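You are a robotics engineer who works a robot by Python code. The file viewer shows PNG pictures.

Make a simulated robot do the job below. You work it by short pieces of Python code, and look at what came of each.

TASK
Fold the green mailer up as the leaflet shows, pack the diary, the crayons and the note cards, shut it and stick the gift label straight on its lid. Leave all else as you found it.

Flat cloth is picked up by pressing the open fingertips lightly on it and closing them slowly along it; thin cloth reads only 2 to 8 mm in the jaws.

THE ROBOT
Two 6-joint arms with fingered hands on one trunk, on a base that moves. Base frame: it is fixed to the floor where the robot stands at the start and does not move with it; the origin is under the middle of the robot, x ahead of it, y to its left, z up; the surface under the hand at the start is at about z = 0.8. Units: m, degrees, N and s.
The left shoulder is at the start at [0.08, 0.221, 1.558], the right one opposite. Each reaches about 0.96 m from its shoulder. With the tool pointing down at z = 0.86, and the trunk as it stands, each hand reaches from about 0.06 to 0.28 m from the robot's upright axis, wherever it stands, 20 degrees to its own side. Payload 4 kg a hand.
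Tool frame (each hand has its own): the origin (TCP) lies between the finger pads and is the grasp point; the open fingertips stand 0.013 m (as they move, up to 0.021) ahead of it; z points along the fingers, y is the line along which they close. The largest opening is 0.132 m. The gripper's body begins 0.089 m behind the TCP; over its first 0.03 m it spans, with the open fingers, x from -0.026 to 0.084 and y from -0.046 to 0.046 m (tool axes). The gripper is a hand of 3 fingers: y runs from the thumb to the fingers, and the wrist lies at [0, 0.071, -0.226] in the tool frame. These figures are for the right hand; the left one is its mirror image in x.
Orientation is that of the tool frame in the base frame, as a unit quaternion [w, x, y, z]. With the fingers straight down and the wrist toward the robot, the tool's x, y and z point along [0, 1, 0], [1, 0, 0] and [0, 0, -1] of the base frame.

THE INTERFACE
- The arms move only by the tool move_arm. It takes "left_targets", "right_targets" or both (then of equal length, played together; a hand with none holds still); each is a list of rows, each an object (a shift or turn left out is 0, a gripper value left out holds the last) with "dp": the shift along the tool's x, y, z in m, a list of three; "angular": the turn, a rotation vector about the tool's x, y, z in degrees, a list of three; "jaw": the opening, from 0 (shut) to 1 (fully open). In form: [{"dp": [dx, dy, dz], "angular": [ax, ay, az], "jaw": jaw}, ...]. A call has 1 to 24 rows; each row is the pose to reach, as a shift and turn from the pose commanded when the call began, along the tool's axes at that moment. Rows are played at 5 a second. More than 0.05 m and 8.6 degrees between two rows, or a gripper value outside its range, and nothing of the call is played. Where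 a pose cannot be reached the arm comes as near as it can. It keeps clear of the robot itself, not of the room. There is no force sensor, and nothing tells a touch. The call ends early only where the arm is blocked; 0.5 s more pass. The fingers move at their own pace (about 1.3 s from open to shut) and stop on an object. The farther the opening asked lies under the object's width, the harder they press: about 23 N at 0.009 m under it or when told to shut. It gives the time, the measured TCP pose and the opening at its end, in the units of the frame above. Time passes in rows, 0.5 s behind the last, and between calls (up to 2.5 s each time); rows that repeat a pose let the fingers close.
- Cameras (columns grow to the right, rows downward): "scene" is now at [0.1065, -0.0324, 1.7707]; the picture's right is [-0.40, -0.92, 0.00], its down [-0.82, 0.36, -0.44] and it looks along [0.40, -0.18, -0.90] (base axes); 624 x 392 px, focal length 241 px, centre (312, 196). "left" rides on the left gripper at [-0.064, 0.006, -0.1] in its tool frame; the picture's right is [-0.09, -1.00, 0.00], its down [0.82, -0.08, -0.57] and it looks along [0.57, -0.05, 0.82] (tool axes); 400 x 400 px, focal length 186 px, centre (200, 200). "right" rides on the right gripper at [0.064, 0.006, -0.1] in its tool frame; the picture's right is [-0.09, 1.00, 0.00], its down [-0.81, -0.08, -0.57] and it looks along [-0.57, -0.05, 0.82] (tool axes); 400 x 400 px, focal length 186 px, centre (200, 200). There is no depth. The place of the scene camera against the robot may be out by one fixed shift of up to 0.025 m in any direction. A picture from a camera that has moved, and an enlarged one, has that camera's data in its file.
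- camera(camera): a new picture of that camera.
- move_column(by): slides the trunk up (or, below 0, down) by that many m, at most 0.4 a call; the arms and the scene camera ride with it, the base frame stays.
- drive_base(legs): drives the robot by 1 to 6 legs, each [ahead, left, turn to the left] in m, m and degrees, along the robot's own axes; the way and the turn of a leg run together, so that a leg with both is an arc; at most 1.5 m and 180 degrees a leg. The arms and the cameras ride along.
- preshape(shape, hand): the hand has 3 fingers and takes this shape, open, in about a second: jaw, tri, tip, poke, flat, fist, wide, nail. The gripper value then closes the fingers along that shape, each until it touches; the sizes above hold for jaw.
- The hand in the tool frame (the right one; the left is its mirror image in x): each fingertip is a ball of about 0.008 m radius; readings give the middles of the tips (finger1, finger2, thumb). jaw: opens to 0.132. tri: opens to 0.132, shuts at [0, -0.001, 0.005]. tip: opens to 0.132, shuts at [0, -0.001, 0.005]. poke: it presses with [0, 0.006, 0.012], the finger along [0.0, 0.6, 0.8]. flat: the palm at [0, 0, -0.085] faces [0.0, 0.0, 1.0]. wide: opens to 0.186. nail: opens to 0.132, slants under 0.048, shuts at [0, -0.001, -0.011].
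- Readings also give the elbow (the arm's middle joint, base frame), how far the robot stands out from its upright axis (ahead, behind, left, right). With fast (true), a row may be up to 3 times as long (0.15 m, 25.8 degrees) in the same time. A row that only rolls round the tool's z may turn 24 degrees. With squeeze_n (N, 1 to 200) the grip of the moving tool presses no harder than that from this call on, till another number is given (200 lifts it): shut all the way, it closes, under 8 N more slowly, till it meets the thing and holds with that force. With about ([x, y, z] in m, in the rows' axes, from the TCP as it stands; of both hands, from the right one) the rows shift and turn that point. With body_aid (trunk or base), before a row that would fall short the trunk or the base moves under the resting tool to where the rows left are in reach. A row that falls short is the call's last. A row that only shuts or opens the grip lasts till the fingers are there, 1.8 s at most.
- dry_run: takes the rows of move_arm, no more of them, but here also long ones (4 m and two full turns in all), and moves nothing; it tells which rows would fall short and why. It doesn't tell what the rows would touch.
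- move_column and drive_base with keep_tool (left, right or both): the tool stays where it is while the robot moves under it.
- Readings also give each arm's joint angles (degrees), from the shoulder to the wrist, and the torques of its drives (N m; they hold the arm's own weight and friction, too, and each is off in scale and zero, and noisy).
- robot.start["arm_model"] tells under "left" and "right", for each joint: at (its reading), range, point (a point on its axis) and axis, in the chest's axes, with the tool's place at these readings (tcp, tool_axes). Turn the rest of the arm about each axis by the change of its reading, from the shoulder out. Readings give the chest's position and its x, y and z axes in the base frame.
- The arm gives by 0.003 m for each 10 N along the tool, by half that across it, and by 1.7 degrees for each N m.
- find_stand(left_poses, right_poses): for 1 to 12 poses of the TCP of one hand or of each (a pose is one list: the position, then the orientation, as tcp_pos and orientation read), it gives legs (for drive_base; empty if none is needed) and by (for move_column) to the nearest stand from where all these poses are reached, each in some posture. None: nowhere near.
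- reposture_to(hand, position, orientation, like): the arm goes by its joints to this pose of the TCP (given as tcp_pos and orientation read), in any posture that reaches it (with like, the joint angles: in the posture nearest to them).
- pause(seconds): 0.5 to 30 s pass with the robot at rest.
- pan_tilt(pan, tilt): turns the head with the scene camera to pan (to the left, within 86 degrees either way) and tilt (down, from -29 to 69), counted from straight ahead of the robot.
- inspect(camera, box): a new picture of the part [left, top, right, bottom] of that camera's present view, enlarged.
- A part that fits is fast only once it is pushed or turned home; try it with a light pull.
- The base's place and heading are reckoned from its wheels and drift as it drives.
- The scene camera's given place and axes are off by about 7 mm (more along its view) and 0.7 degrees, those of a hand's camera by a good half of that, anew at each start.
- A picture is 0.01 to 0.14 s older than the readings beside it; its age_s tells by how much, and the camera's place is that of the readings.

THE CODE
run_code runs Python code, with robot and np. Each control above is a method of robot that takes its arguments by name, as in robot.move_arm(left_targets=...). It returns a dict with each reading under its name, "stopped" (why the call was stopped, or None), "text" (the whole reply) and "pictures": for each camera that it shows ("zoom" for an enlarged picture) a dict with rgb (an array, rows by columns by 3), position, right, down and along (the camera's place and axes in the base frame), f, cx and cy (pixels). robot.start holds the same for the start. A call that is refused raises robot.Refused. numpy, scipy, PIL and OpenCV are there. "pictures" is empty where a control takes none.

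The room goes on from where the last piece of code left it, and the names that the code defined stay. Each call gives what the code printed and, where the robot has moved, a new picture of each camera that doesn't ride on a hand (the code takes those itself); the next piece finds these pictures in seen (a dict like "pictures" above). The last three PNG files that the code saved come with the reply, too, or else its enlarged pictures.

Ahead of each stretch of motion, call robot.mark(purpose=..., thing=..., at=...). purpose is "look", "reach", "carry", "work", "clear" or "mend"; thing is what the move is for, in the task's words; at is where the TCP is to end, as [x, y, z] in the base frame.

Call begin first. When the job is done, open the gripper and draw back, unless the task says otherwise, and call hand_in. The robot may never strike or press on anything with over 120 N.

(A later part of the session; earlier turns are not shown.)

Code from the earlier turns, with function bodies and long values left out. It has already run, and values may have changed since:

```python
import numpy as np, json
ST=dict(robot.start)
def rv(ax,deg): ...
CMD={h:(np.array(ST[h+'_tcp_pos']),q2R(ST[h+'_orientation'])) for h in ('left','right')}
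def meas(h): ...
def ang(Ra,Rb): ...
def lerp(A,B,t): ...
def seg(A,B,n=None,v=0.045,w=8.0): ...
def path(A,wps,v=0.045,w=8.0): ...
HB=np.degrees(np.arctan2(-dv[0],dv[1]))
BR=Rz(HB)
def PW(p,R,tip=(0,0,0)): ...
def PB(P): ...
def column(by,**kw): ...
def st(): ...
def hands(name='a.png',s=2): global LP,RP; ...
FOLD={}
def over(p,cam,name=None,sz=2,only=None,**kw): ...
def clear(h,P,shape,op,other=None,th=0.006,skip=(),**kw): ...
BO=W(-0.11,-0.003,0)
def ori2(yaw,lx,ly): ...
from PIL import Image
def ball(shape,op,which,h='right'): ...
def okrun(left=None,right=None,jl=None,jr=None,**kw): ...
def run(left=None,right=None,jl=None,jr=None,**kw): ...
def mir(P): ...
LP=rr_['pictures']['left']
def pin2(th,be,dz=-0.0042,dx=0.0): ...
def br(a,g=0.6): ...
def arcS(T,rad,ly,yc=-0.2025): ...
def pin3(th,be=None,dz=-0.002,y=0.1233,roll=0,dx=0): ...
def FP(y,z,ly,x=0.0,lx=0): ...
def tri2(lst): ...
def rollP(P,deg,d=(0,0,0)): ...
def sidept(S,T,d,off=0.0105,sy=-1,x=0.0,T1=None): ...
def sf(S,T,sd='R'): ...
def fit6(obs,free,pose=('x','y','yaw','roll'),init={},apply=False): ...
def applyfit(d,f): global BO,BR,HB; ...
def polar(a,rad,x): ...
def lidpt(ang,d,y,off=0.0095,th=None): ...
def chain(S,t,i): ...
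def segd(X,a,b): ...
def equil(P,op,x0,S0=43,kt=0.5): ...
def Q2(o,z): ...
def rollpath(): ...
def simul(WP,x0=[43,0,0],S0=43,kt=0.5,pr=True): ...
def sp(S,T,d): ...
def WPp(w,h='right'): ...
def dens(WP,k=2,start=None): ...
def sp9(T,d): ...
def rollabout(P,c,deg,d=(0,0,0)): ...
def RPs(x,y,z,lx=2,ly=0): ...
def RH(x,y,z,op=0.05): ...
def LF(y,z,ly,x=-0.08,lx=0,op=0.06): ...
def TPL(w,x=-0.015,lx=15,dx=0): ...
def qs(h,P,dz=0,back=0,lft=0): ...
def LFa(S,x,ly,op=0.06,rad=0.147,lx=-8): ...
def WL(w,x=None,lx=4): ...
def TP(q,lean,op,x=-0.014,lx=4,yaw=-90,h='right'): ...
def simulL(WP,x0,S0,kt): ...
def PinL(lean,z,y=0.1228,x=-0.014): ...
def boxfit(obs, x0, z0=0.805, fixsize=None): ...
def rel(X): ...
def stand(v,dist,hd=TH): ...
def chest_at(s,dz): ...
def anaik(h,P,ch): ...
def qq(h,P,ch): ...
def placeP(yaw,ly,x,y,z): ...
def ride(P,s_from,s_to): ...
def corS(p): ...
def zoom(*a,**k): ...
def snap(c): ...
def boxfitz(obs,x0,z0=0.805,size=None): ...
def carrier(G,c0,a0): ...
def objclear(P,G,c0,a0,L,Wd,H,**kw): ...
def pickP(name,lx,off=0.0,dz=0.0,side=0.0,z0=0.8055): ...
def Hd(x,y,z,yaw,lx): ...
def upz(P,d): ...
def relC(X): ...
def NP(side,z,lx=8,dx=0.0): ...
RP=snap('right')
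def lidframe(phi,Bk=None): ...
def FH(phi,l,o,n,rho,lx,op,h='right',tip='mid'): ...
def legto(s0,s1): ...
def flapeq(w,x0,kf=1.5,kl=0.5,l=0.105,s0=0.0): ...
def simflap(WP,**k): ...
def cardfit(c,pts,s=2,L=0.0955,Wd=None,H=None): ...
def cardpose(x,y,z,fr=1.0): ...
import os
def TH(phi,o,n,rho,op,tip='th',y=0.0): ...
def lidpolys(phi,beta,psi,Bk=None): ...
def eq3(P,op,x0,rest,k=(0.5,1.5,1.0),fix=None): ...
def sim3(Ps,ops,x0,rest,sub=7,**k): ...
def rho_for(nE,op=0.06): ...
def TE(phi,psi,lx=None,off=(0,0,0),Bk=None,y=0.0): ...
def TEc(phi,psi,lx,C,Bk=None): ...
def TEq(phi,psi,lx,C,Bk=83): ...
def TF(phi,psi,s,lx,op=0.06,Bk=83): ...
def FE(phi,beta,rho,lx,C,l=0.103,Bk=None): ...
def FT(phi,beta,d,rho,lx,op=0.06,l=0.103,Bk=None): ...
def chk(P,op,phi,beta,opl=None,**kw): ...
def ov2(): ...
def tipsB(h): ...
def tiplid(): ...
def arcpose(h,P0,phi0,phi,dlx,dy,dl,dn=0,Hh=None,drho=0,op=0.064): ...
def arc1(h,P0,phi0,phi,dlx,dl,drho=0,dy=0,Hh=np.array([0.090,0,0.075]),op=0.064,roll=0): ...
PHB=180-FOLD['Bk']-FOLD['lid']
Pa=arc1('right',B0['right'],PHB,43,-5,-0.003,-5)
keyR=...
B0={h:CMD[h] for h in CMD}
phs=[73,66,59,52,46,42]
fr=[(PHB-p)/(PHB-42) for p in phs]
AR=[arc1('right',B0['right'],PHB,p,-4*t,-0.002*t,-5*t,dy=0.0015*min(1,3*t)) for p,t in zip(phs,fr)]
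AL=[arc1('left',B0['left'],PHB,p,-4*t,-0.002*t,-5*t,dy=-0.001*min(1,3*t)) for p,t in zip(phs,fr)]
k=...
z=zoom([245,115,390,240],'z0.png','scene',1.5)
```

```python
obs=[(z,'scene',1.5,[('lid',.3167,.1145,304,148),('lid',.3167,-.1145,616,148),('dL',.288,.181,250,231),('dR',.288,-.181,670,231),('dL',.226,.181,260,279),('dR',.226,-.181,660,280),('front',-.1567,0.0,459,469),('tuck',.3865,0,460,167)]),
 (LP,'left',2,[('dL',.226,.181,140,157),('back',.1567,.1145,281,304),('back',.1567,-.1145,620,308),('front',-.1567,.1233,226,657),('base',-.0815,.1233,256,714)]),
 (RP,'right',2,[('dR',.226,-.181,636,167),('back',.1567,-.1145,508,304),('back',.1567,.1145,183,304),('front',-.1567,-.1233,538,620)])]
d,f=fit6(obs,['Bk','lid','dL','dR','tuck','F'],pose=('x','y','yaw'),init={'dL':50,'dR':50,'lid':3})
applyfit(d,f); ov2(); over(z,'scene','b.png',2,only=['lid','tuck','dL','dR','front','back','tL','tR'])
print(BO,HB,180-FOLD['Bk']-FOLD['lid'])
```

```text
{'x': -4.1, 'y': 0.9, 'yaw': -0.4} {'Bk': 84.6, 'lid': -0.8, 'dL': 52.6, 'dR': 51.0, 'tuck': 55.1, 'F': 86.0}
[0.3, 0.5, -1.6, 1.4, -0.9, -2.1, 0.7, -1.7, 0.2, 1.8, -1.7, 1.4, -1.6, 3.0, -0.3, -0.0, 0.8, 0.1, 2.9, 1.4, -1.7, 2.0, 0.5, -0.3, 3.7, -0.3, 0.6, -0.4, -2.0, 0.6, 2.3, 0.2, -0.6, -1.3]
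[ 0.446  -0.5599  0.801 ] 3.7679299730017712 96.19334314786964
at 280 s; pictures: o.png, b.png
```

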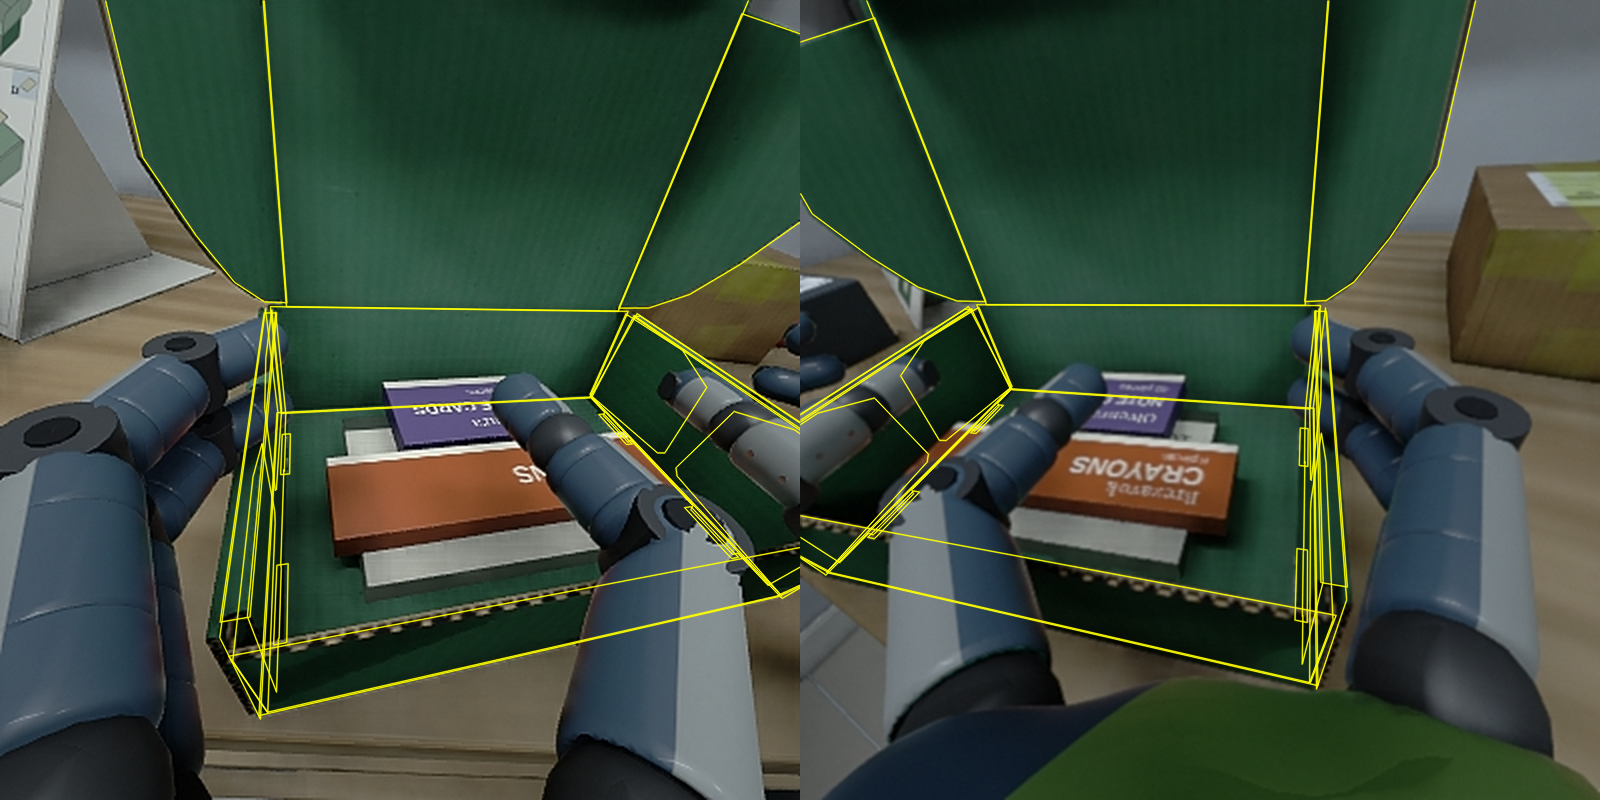

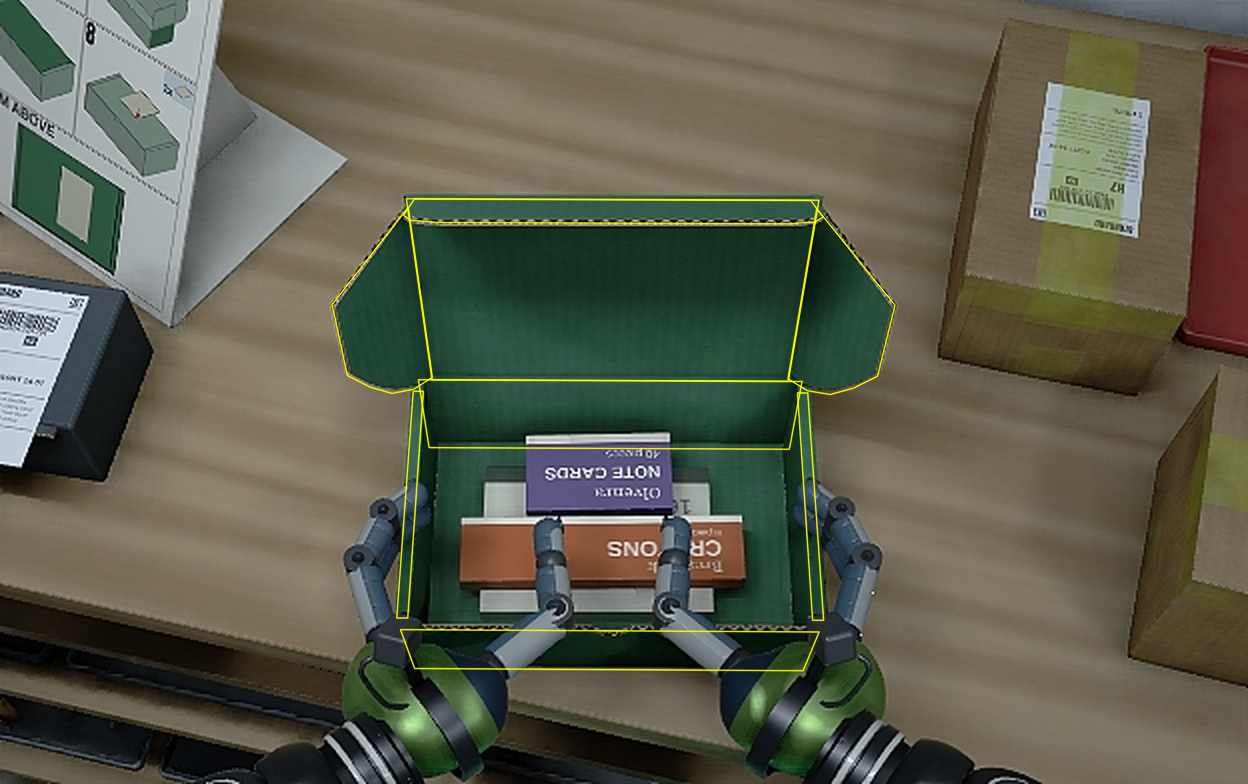

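```python
zl=zoom([105,120,175,190],'l.png','left',2); zr=zoom([220,120,290,190],'r.png','right',2)
Image.fromarray(np.hstack([np.array(br(Image.open('l.png'))) if False else np.clip(np.array(Image.open('l.png'))*1.8,0,255).astype('uint8'),np.clip(np.array(Image.open('r.png'))*1.8,0,255).astype('uint8')])).save('a.png')
os.remove('l.png'); os.remove('r.png')
zs=zoom([272,165,362,205],'z0.png','scene',2.5)
```

```text
at 280 s; pictures: a.png, z0.png
```

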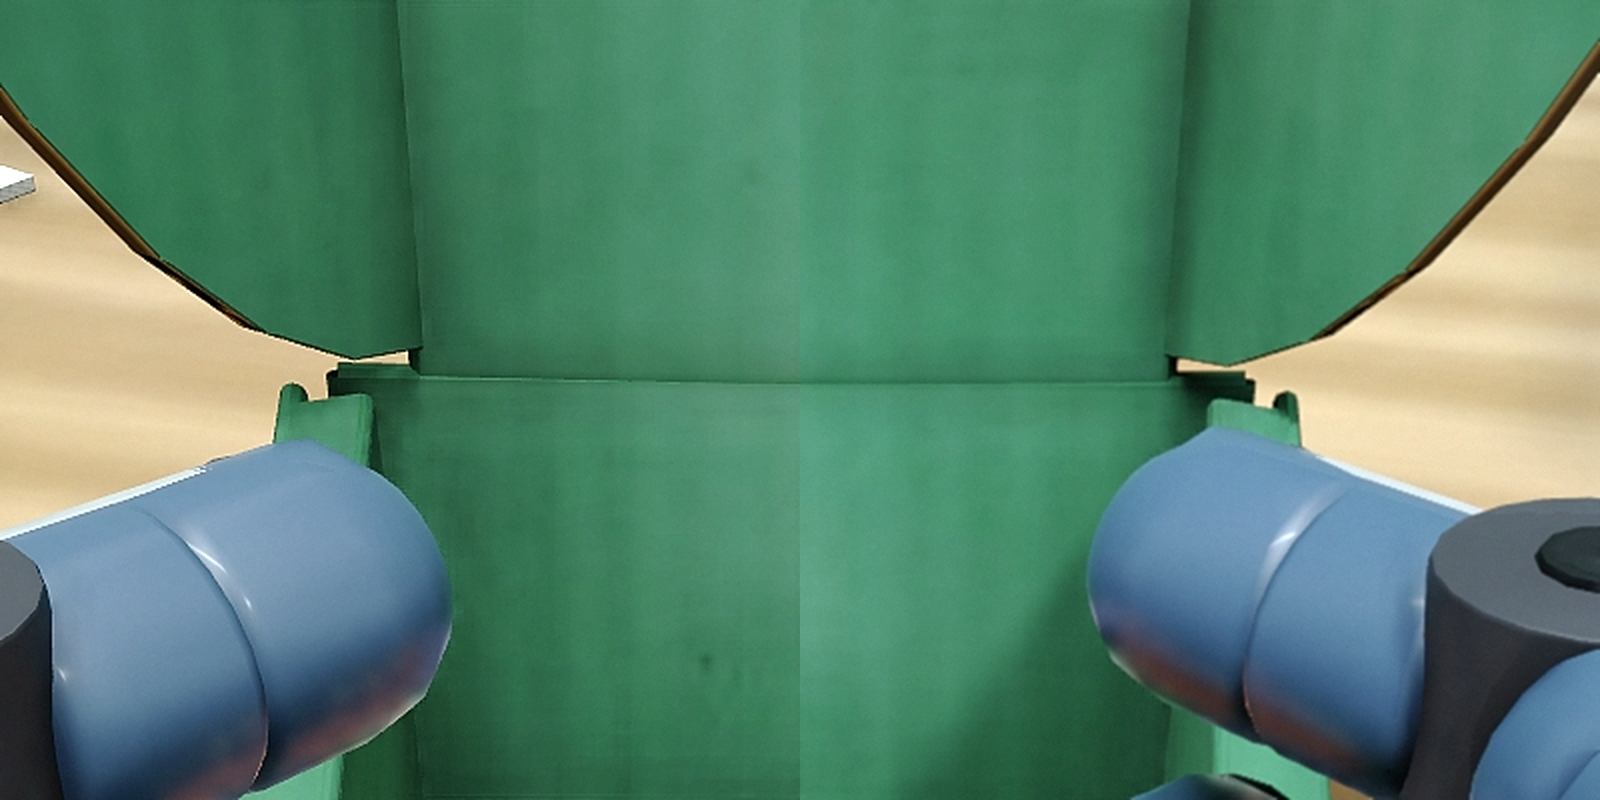

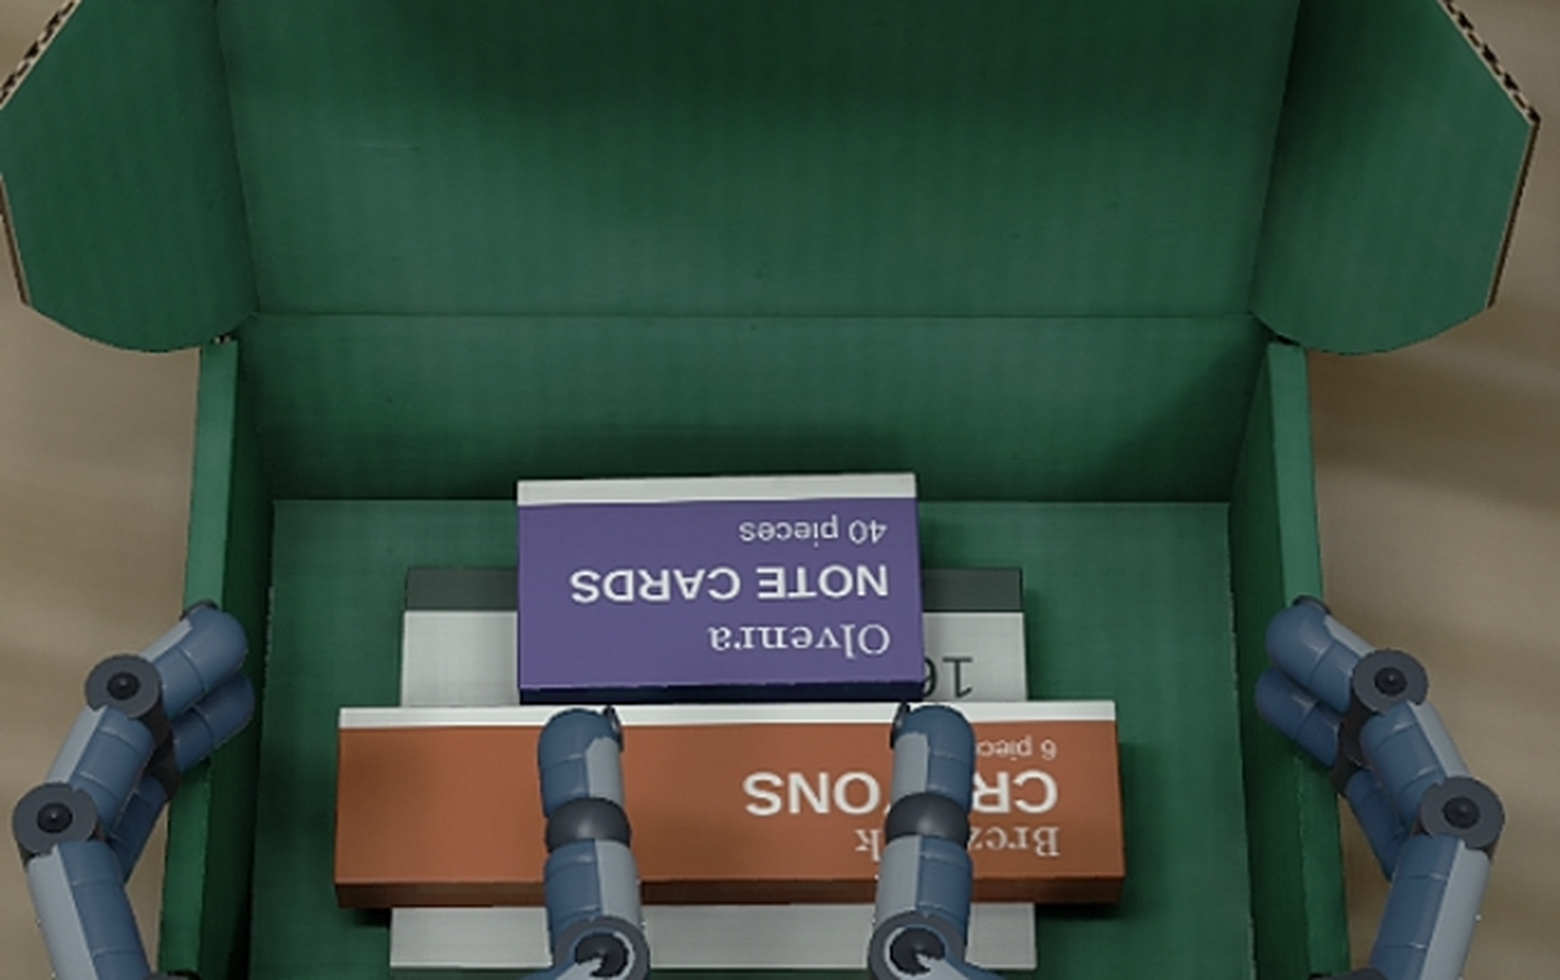

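```python
def FP(phi,beta,l=0.108,d=0.034,p=40,dev=0,back=0,Bk=None,h='right',Hh=None):
    H,u,nn=lidframe(phi,Bk)
    if Hh is not None: H=Hh
    b=np.radians(beta); ey=np.array([0,1.,0]); dv=-ey*np.cos(b)+nn*np.sin(b); on=-ey*np.sin(b)-nn*np.cos(b); pr=np.radians(p)
    zt=-(dv*np.cos(pr)+u*np.sin(pr)); R=np.column_stack([np.cross(on,zt),on,zt]); R=rv(R[:,0],dev)@R
    P=PW(H+l*u-0.1132*ey+d*dv+0.0013*on-back*R[:,2],R,(0,0,0.005))
    return P if h=='right' else mir(P)
PHC=180-FOLD['Bk']-FOLD['lid']
t=FP(PHC,52,dev=10); print(np.round(PB(t)[1],2)); t=FP(PHC,52,dev=0); print(np.round(PB(t)[1],2))
for a,op in [((PHC,52,dict(back=0.055)),0.05),((PHC,52,{}),0.05),((PHC,52,{}),0.003),((PHC,75,dict(dev=5)),0.003),((PHC-3,98,dict(dev=10)),0.003),((70,98,dict(dev=10)),0.003),((50,98,dict(dev=10)),0.003),((40,98,dict(dev=10)),0.003)]:
    P=FP(a[0],a[1],**a[2]); k=dict(lid=180-FOLD['Bk']-a[0],dL=a[1],dR=a[1])
    print(a,np.round(PB(P)[0],3),qs('right',P),qs('left',mir(P)),clear('right',P,'jaw',op,other=('left',mir(P),'jaw',op),th=0.015,**k))
```

```text
[[ 0.59  0.69  0.42]
 [ 0.4  -0.69  0.6 ]
 [ 0.71 -0.19 -0.68]]
[[ 0.59  0.61  0.53]
 [ 0.4  -0.79  0.47]
 [ 0.71 -0.07 -0.7 ]]
(np.float64(96.19334314786964), 52, {'back': 0.055}) [ 0.043 -0.163  0.229] [11, 92, -107, 41] [11, 92, -107, 41] []
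(np.float64(96.19334314786964), 52, {}) [ 0.072 -0.138  0.19 ] [14, 81, -100, 36] [15, 81, -100, 36] []
(np.float64(96.19334314786964), 52, {}) [ 0.072 -0.138  0.19 ] [14, 81, -100, 36] [15, 81, -100, 36] ['dR-thtip 0', 'dR-f1tip 2', 'dR-f2tip 2']
(np.float64(96.19334314786964), 75, {'dev': 5}) [ 0.065 -0.125  0.191] [5, 93, -82, 52] [6, 93, -82, 52] ['dR-thtip 0', 'dR-f1tip 1', 'dR-f2tip 1']
(np.float64(93.19334314786964), 98, {'dev': 10}) [ 0.057 -0.11   0.189] [-3, 101, -57, 66] [-2, 100, -57, 66] ['dR-thtip 0', 'dR-f2tip 1', 'dR-f1tip 1']
(70, 98, {'dev': 10}) [ 0.015 -0.11   0.168] [-14, 94, -39, 16] [-13, 94, -39, 16] ['dR-thtip 0', 'dR-f2tip 1', 'dR-f1tip 1']
(50, 98, {'dev': 10}) [-0.012 -0.11   0.137] [-12, 73, -49, -41] [-12, 73, -49, -41] ['dR-thtip 0', 'dR-f1tip 1', 'dR-f2tip 1']
(40, 98, {'dev': 10}) [-0.021 -0.11   0.119] [-5, 54, -63, -61] [-5, 54, -63, -61] ['front-f2prox 15', 'sR-f2prox 13', 'tR-f2prox 13', 'dR-thtip 0', 'dR-f1tip 1', 'dR-f2tip 1', 'table-wrist 10']
at 280 s; pictures: none, as the robot has not moved
```

```python
PP=45
GR=FP(PHC,51.5,p=PP); GL=FP(PHC,52.5,p=PP,h='left')
GRp=FP(PHC,51.5,p=PP,back=0.058); GLp=mir(GRp)
mid=lerp(CMD['right'],GRp,0.5); mid=(mid[0]+BR@np.array([-0.018,-0.005,0.008]),mid[1])
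RR=path(CMD['right'],[mid,GRp],v=0.04,w=8.4); n1=len(RR); RR+=seg(GRp,GR,2)
LL=seg(CMD['left'],mir(mid),len(seg(CMD['right'],mid,v=0.04,w=8.4)))+seg(mir(mid),GLp,len(seg(mid,GRp,v=0.04,w=8.4)))+seg(GLp,GL,2)
for P,Q in zip(RR,LL): print(np.round(PB(P)[0],3),qs('right',P),clear('right',P,'jaw',0.044,other=('left',Q,'jaw',0.044),th=0.015),clear('left',Q,'jaw',0.044,th=0.015))
print(len(RR),len(LL),okrun(left=LL,right=RR))
```

```text
[-0.026 -0.092  0.121] [-13, 80, -57, -16] [] []
[-0.021 -0.104  0.14 ] [-13, 88, -64, -2] [] []
[-0.016 -0.115  0.158] [-12, 94, -71, 10] [] []
[-0.011 -0.127  0.177] [-9, 98, -80, 20] [] []
[ 0.003 -0.136  0.191] [-5, 99, -88, 28] ['dR-f1tip 14'] ['dL-f1tip 13']
[ 0.017 -0.145  0.206] [1, 98, -96, 35] ['dR-f1tip 3', 'dR-f1dist 11'] ['dL-f1tip 4', 'dL-f1dist 11']
[ 0.031 -0.154  0.22 ] [7, 96, -104, 41] ['dR-f1tip 12'] ['dL-f1tip 14']
[ 0.045 -0.163  0.235] [14, 92, -110, 46] [] []
[ 0.058 -0.15   0.212] [15, 87, -107, 43] [] []
[ 0.072 -0.138  0.19 ] [16, 81, -103, 40] [] []
10 10 True
at 280 s; pictures: scene
```

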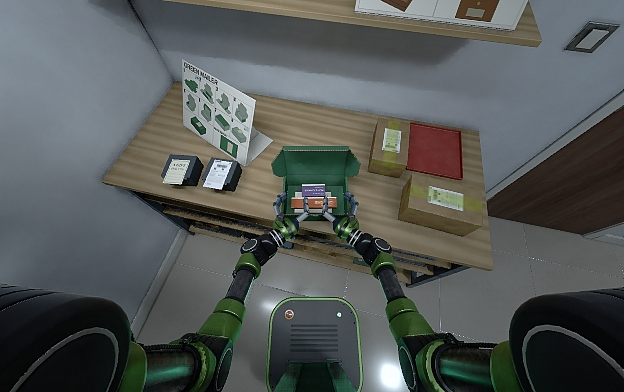

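```python
GRp=FP(PHC,51.5,l=0.116,d=0.082,p=PP,dev=-3); GLp=mir(GRp)
mid=lerp(CMD['right'],GRp,0.55); mid=(mid[0]+BR@np.array([-0.016,-0.012,0.004]),mid[1])
na=len(seg(CMD['right'],mid,v=0.04,w=8.4)); nb=len(seg(mid,GRp,v=0.04,w=8.4))
RR=seg(CMD['right'],mid,na)+seg(mid,GRp,nb)+seg(GRp,GR,2)
LL=seg(CMD['left'],mir(mid),na)+seg(mir(mid),GLp,nb)+seg(GLp,GL,2)
ok=True
for P,Q in zip(RR,LL):
    c1=clear('right',P,'jaw',0.05,other=('left',Q,'jaw',0.05),th=0.012); c2=clear('left',Q,'jaw',0.05,th=0.012)
    print(np.round(PB(P)[0],3),qs('right',P),c1,c2); ok&=not(c1 or c2)
if ok:
    robot.mark(purpose='mend',thing='dust flaps of the mailer lid',at=[float(t) for t in GR[0]])
    r=run(left=LL,right=RR,jl=0.05/0.132,jr=0.05/0.132)
    hands('a.png',2); st(); ov2()
```

```text
[-0.026 -0.095  0.117] [-13, 79, -58, -16] [] []
[-0.021 -0.11   0.132] [-13, 87, -64, -1] [] []
[-0.016 -0.125  0.147] [-11, 92, -73, 10] [] []
[-0.011 -0.14   0.161] [-8, 96, -82, 20] [] []
[ 0.005 -0.149  0.175] [-3, 97, -90, 29] [] []
[ 0.02  -0.158  0.189] [3, 95, -98, 36] [] []
[ 0.036 -0.167  0.202] [10, 92, -106, 42] [] []
[ 0.054 -0.152  0.196] [13, 86, -105, 41] [] []
[ 0.072 -0.138  0.19 ] [16, 81, -103, 40] [] []
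left pos [ 0.5062 -0.4214  0.9935] err [-0.0024 -0.003   0.0021] angerr 0.2 open 0.0496 q [7.8, 15.2, 0.0, 83.1, 58.1, -102.6, 41.9]
right pos [ 0.5247 -0.6914  0.9914] err [-0.0024  0.001   0.0001] angerr 0.1 open 0.0498 q [8.7, 15.3, 0.0, 82.8, 58.1, -103.2, 41.1]
left B [0.0692 0.1342 0.1925] tips [[-0.0118, 0.0328, 0.005], [0.0115, 0.0329, 0.0047], [0.0002, -0.0344, 0.0043]] tq [-0.68, 14.55, -1.41, 8.49, 0.88, 0.18, 0.02]
right B [ 0.0699 -0.1364  0.1904] tips [[0.0122, 0.0333, 0.005], [-0.0112, 0.0323, 0.0052], [0.0006, -0.0336, 0.0043]] tq [1.15, 15.43, -2.27, 8.31, 0.57, 0.17, -0.12]
at 282 s; pictures: scene, a.png, o.png
```

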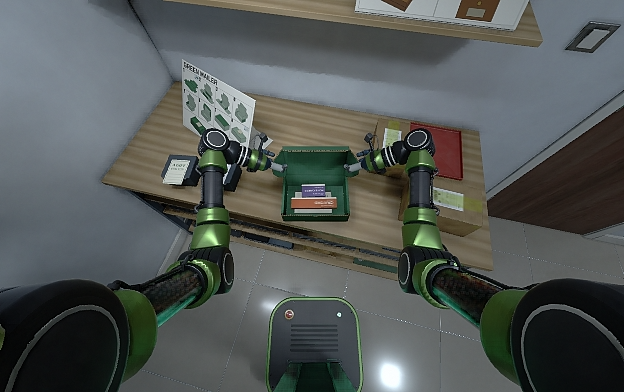

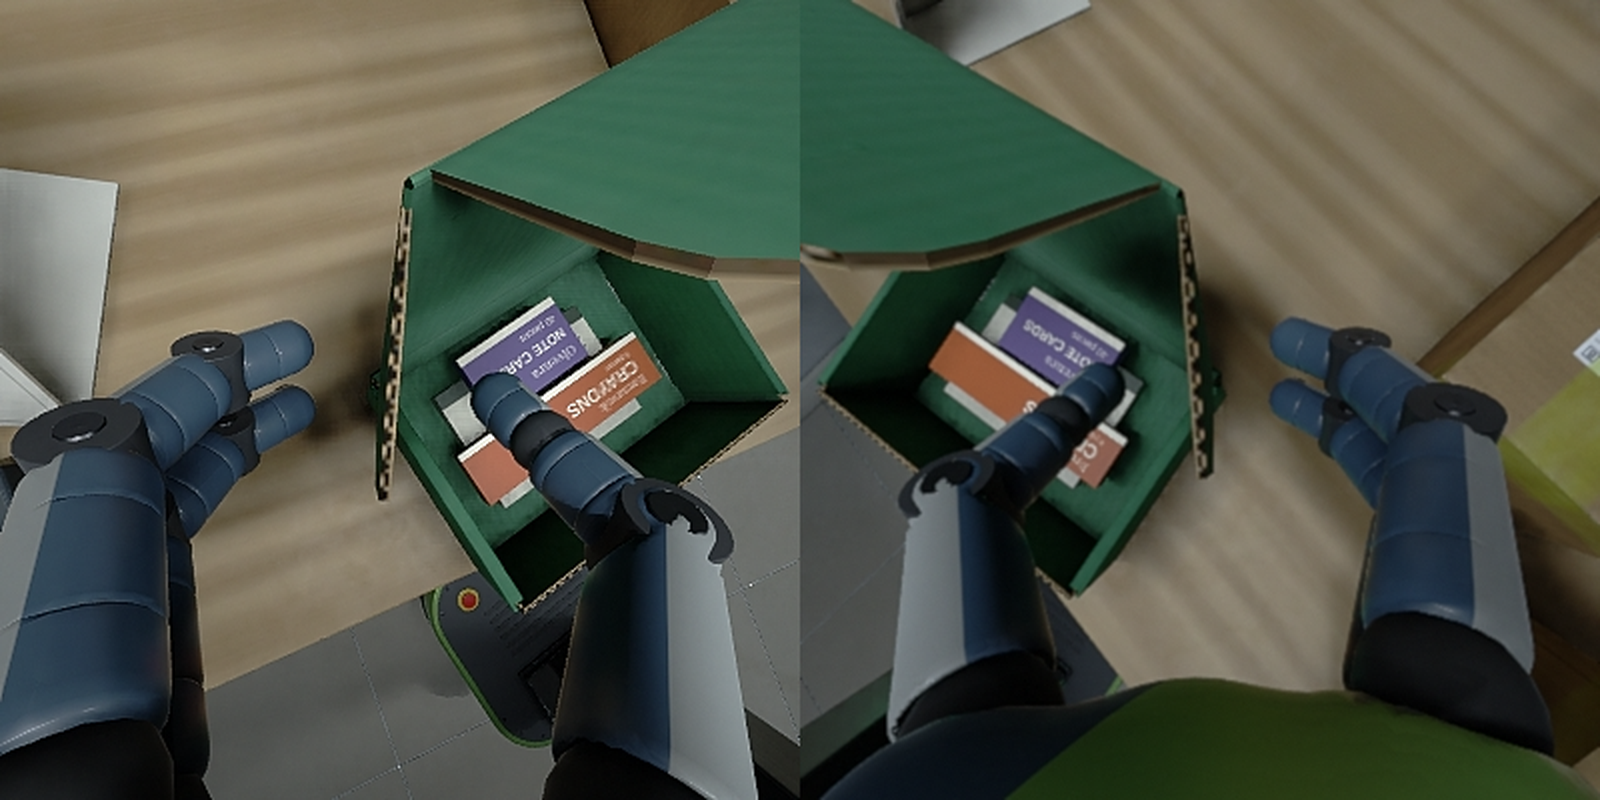

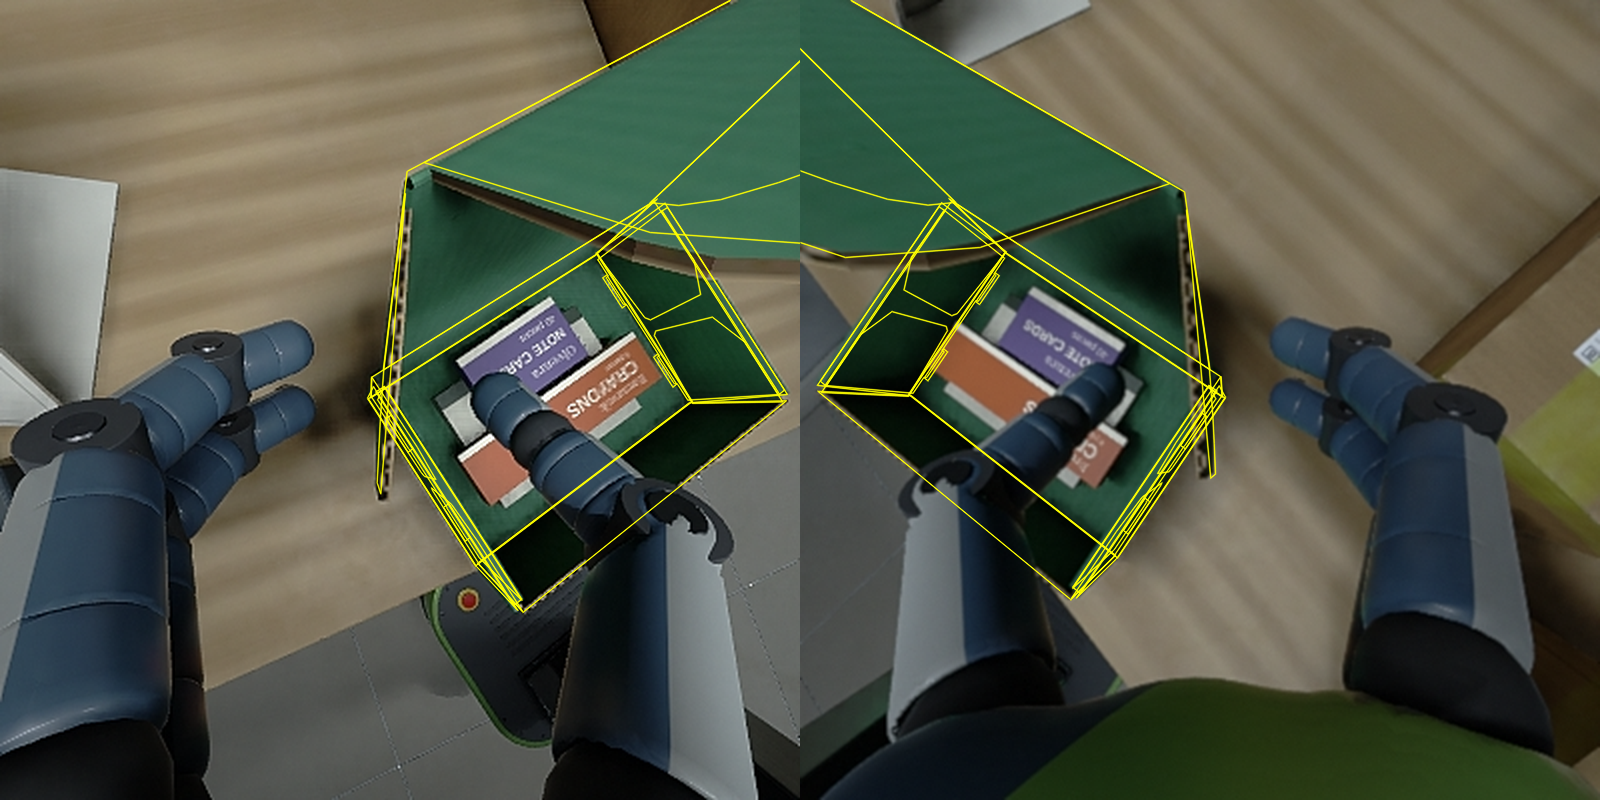

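```python
Hc=lidframe(PHC)[0].copy(); print(Hc)
wp=[(PHC,60,1),(PHC,68,3),(PHC-1,76,4),(PHC-2,84,6),(PHC-4,91,7),(89,97,8),(83,98,8),(77,98,8),(71,98,8),(66,98,8)]
RR=[FP(a,b,p=PP,dev=c,Hh=Hc) for a,b,c in wp]
RR=path(GR,RR,w=8.4); LL=[mir(P) for P in RR]
print(len(RR),okrun(left=LL,right=RR))
robot.mark(purpose='work',thing='dust flaps and lid of the mailer',at=[float(t) for t in RR[-1][0]])
r=run(left=[GL],right=[GR],jl=0.0,jr=0.0,squeeze_n=18)
st()
if max(ST['left_opening'],ST['right_opening'])<0.008:
    r=run(left=LL,right=RR)
hands('a.png',2); st()
z=zoom([245,115,390,240],'z0.png','scene',1.5)
```

```text
[0.0886 0.     0.0764]
10 True
left pos [ 0.5077 -0.4216  0.9922] err [-0.0009 -0.0032  0.0008] angerr 0.1 open 0.0002 q [7.8, 15.3, 0.0, 83.1, 58.1, -102.5, 41.9]
right pos [ 0.5276 -0.6927  0.9926] err [ 0.0005 -0.0003  0.0013] angerr 0.3 open 0.0 q [8.8, 15.3, 0.0, 82.8, 58.1, -103.1, 41.1]
left B [0.0706 0.1339 0.1912] tips [[-0.0115, 0.0076, 0.0036], [0.0121, 0.0081, 0.0048], [-0.0001, -0.007, 0.0028]] tq [-0.01, 15.2, -1.22, 9.92, 0.99, -0.05, -0.02]
right B [ 0.0727 -0.1379  0.1916] tips [[0.0111, 0.0073, 0.0057], [-0.0124, 0.0082, 0.005], [0.0004, -0.0077, 0.0023]] tq [1.01, 15.46, -2.99, 9.23, 0.84, -0.06, -0.09]
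left pos [ 0.4461 -0.4463  0.9657] err [-0.0017  0.0033  0.0017] angerr 0.1 open 0.0002 q [-6.5, -15.3, 0.0, 96.2, 82.7, -36.5, 18.6]
right pos [ 0.4615 -0.669   0.9646] err [-0.0008 -0.      0.0006] angerr 0.5 open 0.0 q [-6.5, -15.5, 0.0, 96.1, 83.6, -35.4, 18.0]
left B [0.0076 0.1133 0.1647] tips [[-0.0115, 0.0076, 0.0036], [0.0114, 0.0078, 0.0065], [-0.0006, -0.0059, 0.003]] tq [-1.09, 4.69, -1.1, 9.68, 0.82, -0.39, -0.09]
right B [ 0.0083 -0.1099  0.1636] tips [[0.0111, 0.0073, 0.0057], [-0.0124, 0.0082, 0.005], [0.0004, -0.0077, 0.0023]] tq [0.22, 3.87, -2.91, 6.28, 0.12, -0.71, 0.24]
at 288 s; pictures: scene, a.png, z0.png
```

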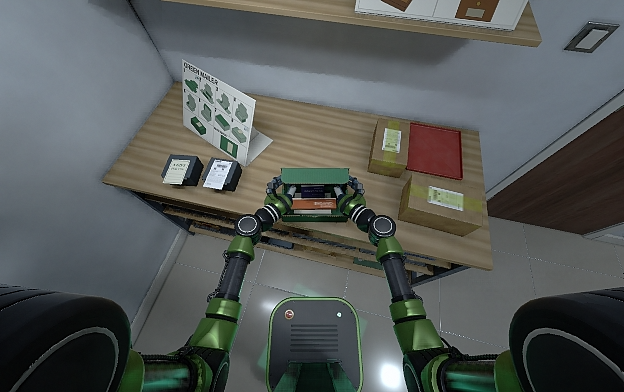

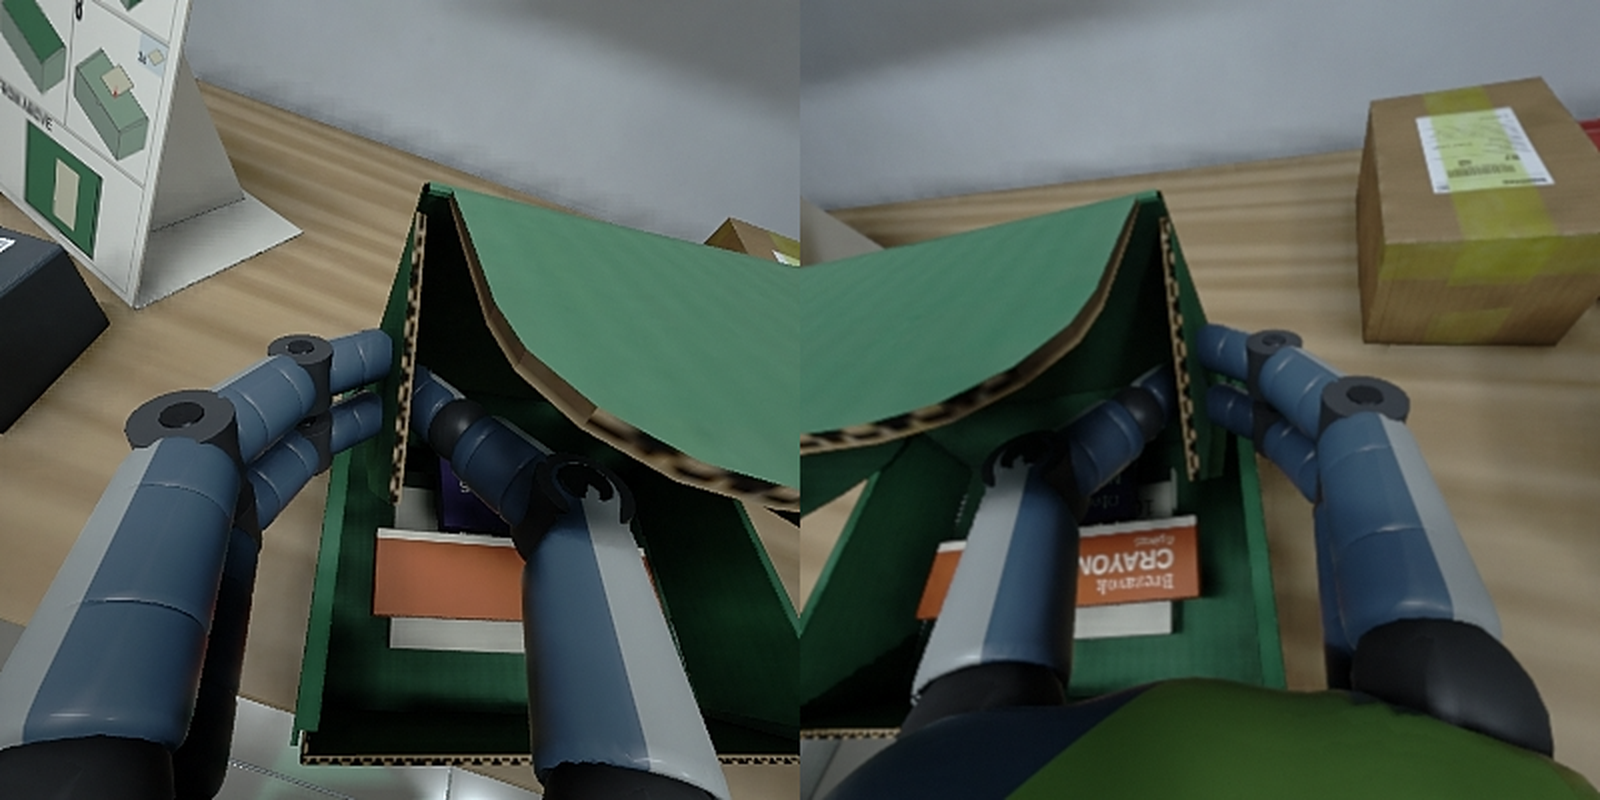

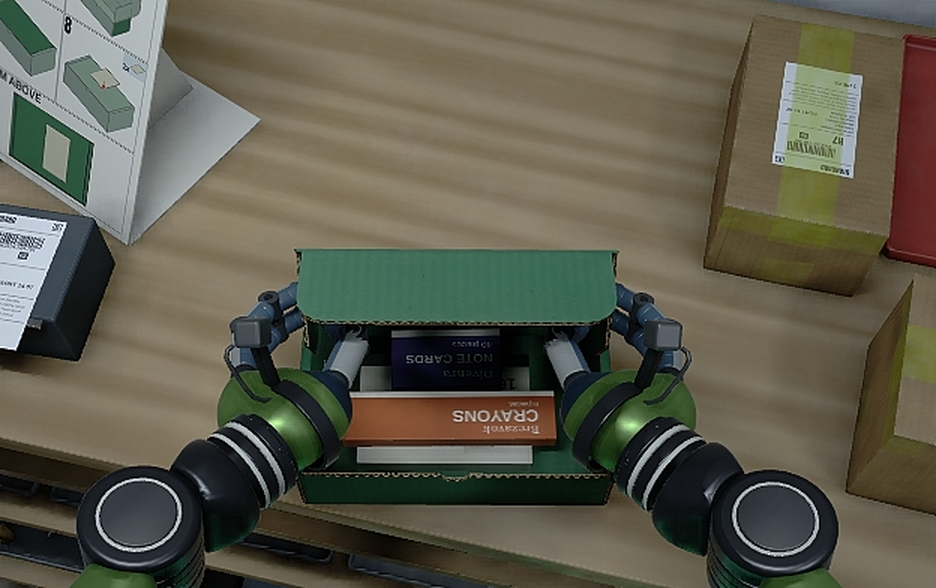

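```python
obs=[(z,'scene',1.5,[('lid',.3167,.1145,295,250),('lid',.3167,-.1145,617,252),('front',-.1567,0.0,455,475),('base',-.0815,.1233,305,503),('base',-.0815,-.1233,604,505),('tuck',.3865,0,455,323)]),
 (LP,'left',2,[('dL',.288,.181,396,500),('lid',.3167,.1145,424,186),('front',-.1567,.1233,302,762)]),
 (RP,'right',2,[('dR',.288,-.181,392,480),('lid',.3167,-.1145,360,193)])]
d,f=fit6(obs,['Bk','lid','dL','dR','tuck'],pose=('x','y','yaw'),init={'dL':98,'dR':98,'lid':28})
f0=dict(FOLD); applyfit(d,f); ov2()
print(BO,HB,180-FOLD['Bk']-FOLD['lid']); tiplid()
```

```text
{'x': -2.9, 'y': 2.1, 'yaw': 0.2} {'Bk': 83.9, 'lid': 29.7, 'dL': 94.1, 'dR': 93.0, 'tuck': 53.3}
[0.7, 1.8, -0.9, 0.7, -0.3, 0.7, 2.7, 1.6, -3.3, 0.5, 0.7, 0.0, 0.0, -0.1, 0.5, -0.7, -0.0, -2.2, -0.1, -1.3, -0.7, -0.3]
[ 0.443 -0.558  0.801] 3.962867496230531 66.3454402129459
left [[0.1175, 0.0262, 0.1197], [0.0991, 0.0401, 0.1176], [0.1115, 0.0338, 0.1053]]
right [[0.1147, 0.0256, -0.1203], [0.0984, 0.0425, -0.1187], [0.111, 0.0347, -0.1044]]
at 288 s; pictures: o.png
```

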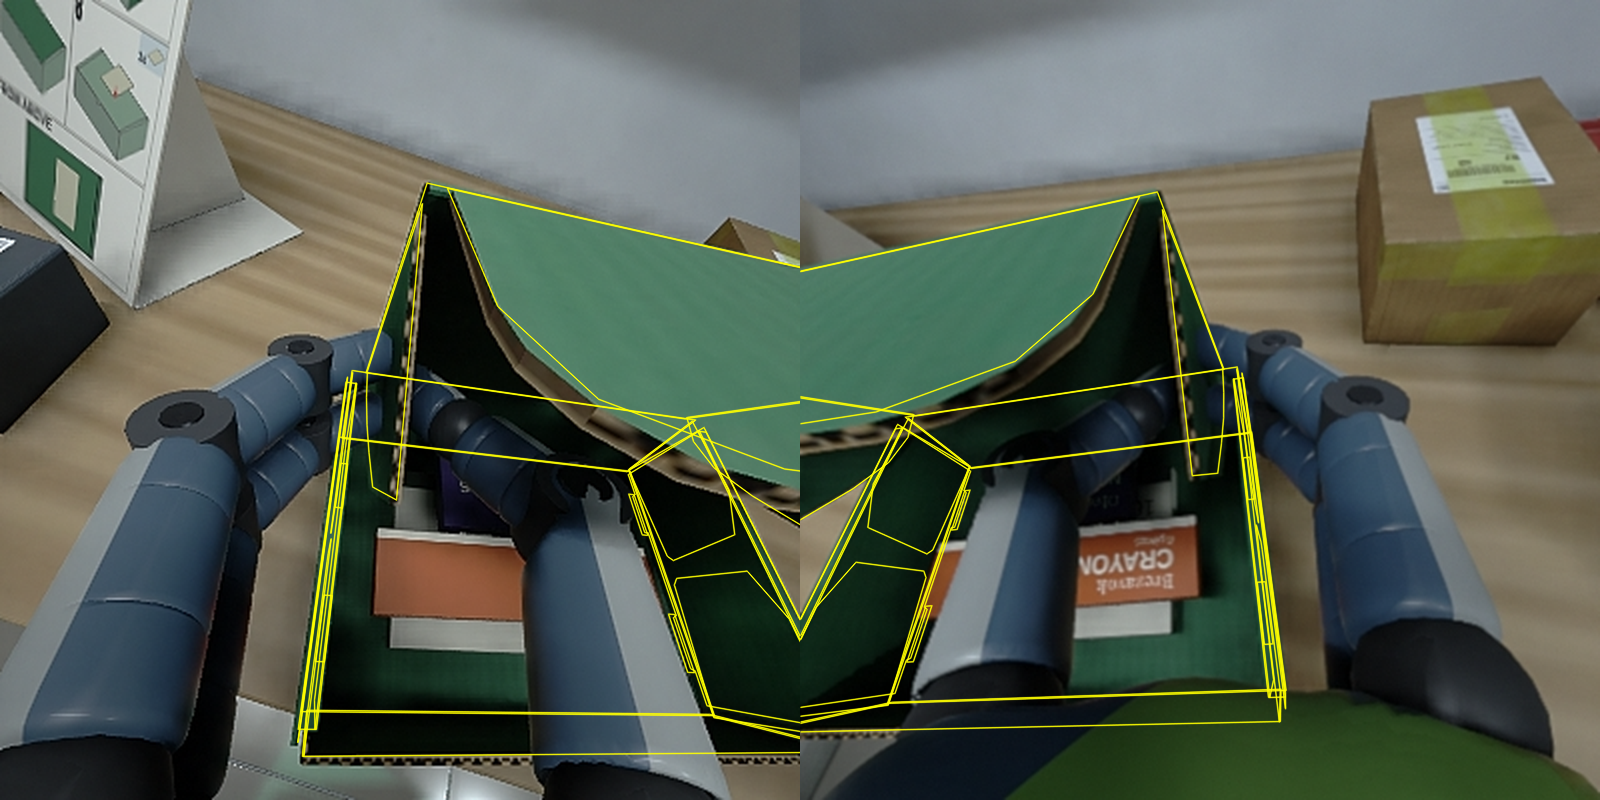

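```python
PHD=180-FOLD['Bk']-FOLD['lid']; D0={h:CMD[h] for h in CMD}; Hd=lidframe(PHD)[0].copy()
def rigid(P0,dphi,sh,Hh):
    p,R=PB(P0); Q=rv([0,-1,0],dphi); return PW(Hh+Q@(p-Hh)+np.array(sh),Q@R)
seq=[(61,0.002),(55,0.006),(49,0.012),(44,0.019),(40.5,0.025),(39,0.029)]
RR=[rigid(D0['right'],PHD-ph,(sx,0.0007,0),Hd) for ph,sx in seq]; LL=[rigid(D0['left'],PHD-ph,(sx,-0.0007,0),Hd) for ph,sx in seq]
for (ph,sx),P in zip(seq,RR):
    P_=(P[0]-BR@np.array([sx,0,0]),P[1]); print(ph,np.round(PB(P)[0],3),qs('right',P),clear('right',P_,'jaw',0.003,th=0.015,skip=('dR',),lid=180-FOLD['Bk']-ph))
robot.mark(purpose='work',thing='lid of the mailer',at=[float(t) for t in RR[-1][0]])
r=run(left=LL,right=RR)
hands('a.png',2); st()
z=zoom([245,115,390,240],'z0.png','scene',1.5)
```

```text
61 [ 0.006 -0.111  0.155] [-15, 90, -35, 0] []
55 [ 0.002 -0.111  0.146] [-14, 83, -38, -19] []
49 [ 0.001 -0.111  0.136] [-12, 75, -44, -36] []
44 [ 0.003 -0.111  0.127] [-8, 66, -50, -47] []
40.5 [ 0.007 -0.111  0.12 ] [-5, 59, -55, -55] []
39 [ 0.009 -0.111  0.118] [-3, 55, -58, -58] ['sR-f2prox 14', 'tR-f2prox 14']
left pos [ 0.4428 -0.4478  0.9207] err [-0.0028  0.0026  0.0018] angerr 0.2 open 0.0002 q [-7.0, -4.5, 0.0, 57.0, 136.4, -57.1, -56.7]
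right pos [ 0.4592 -0.6673  0.9184] err [-0.0009  0.0011 -0.0001] angerr 0.3 open 0.0 q [-7.2, -4.3, 0.0, 56.5, 137.4, -56.7, -57.6]
left B [0.0075 0.1099 0.1197] tips [[-0.0115, 0.0076, 0.0036], [0.0118, 0.0084, 0.005], [-0.0006, -0.0059, 0.003]] tq [-1.62, 6.59, -1.77, 7.51, -0.15, -1.66, -0.24]
right B [ 0.0087 -0.1102  0.1174] tips [[0.0111, 0.0073, 0.0057], [-0.0124, 0.0082, 0.005], [-0.0002, -0.0069, 0.0036]] tq [-0.06, 5.91, -2.76, 5.61, -0.49, -0.17, 0.38]
at 290 s; pictures: scene, a.png, z0.png
```

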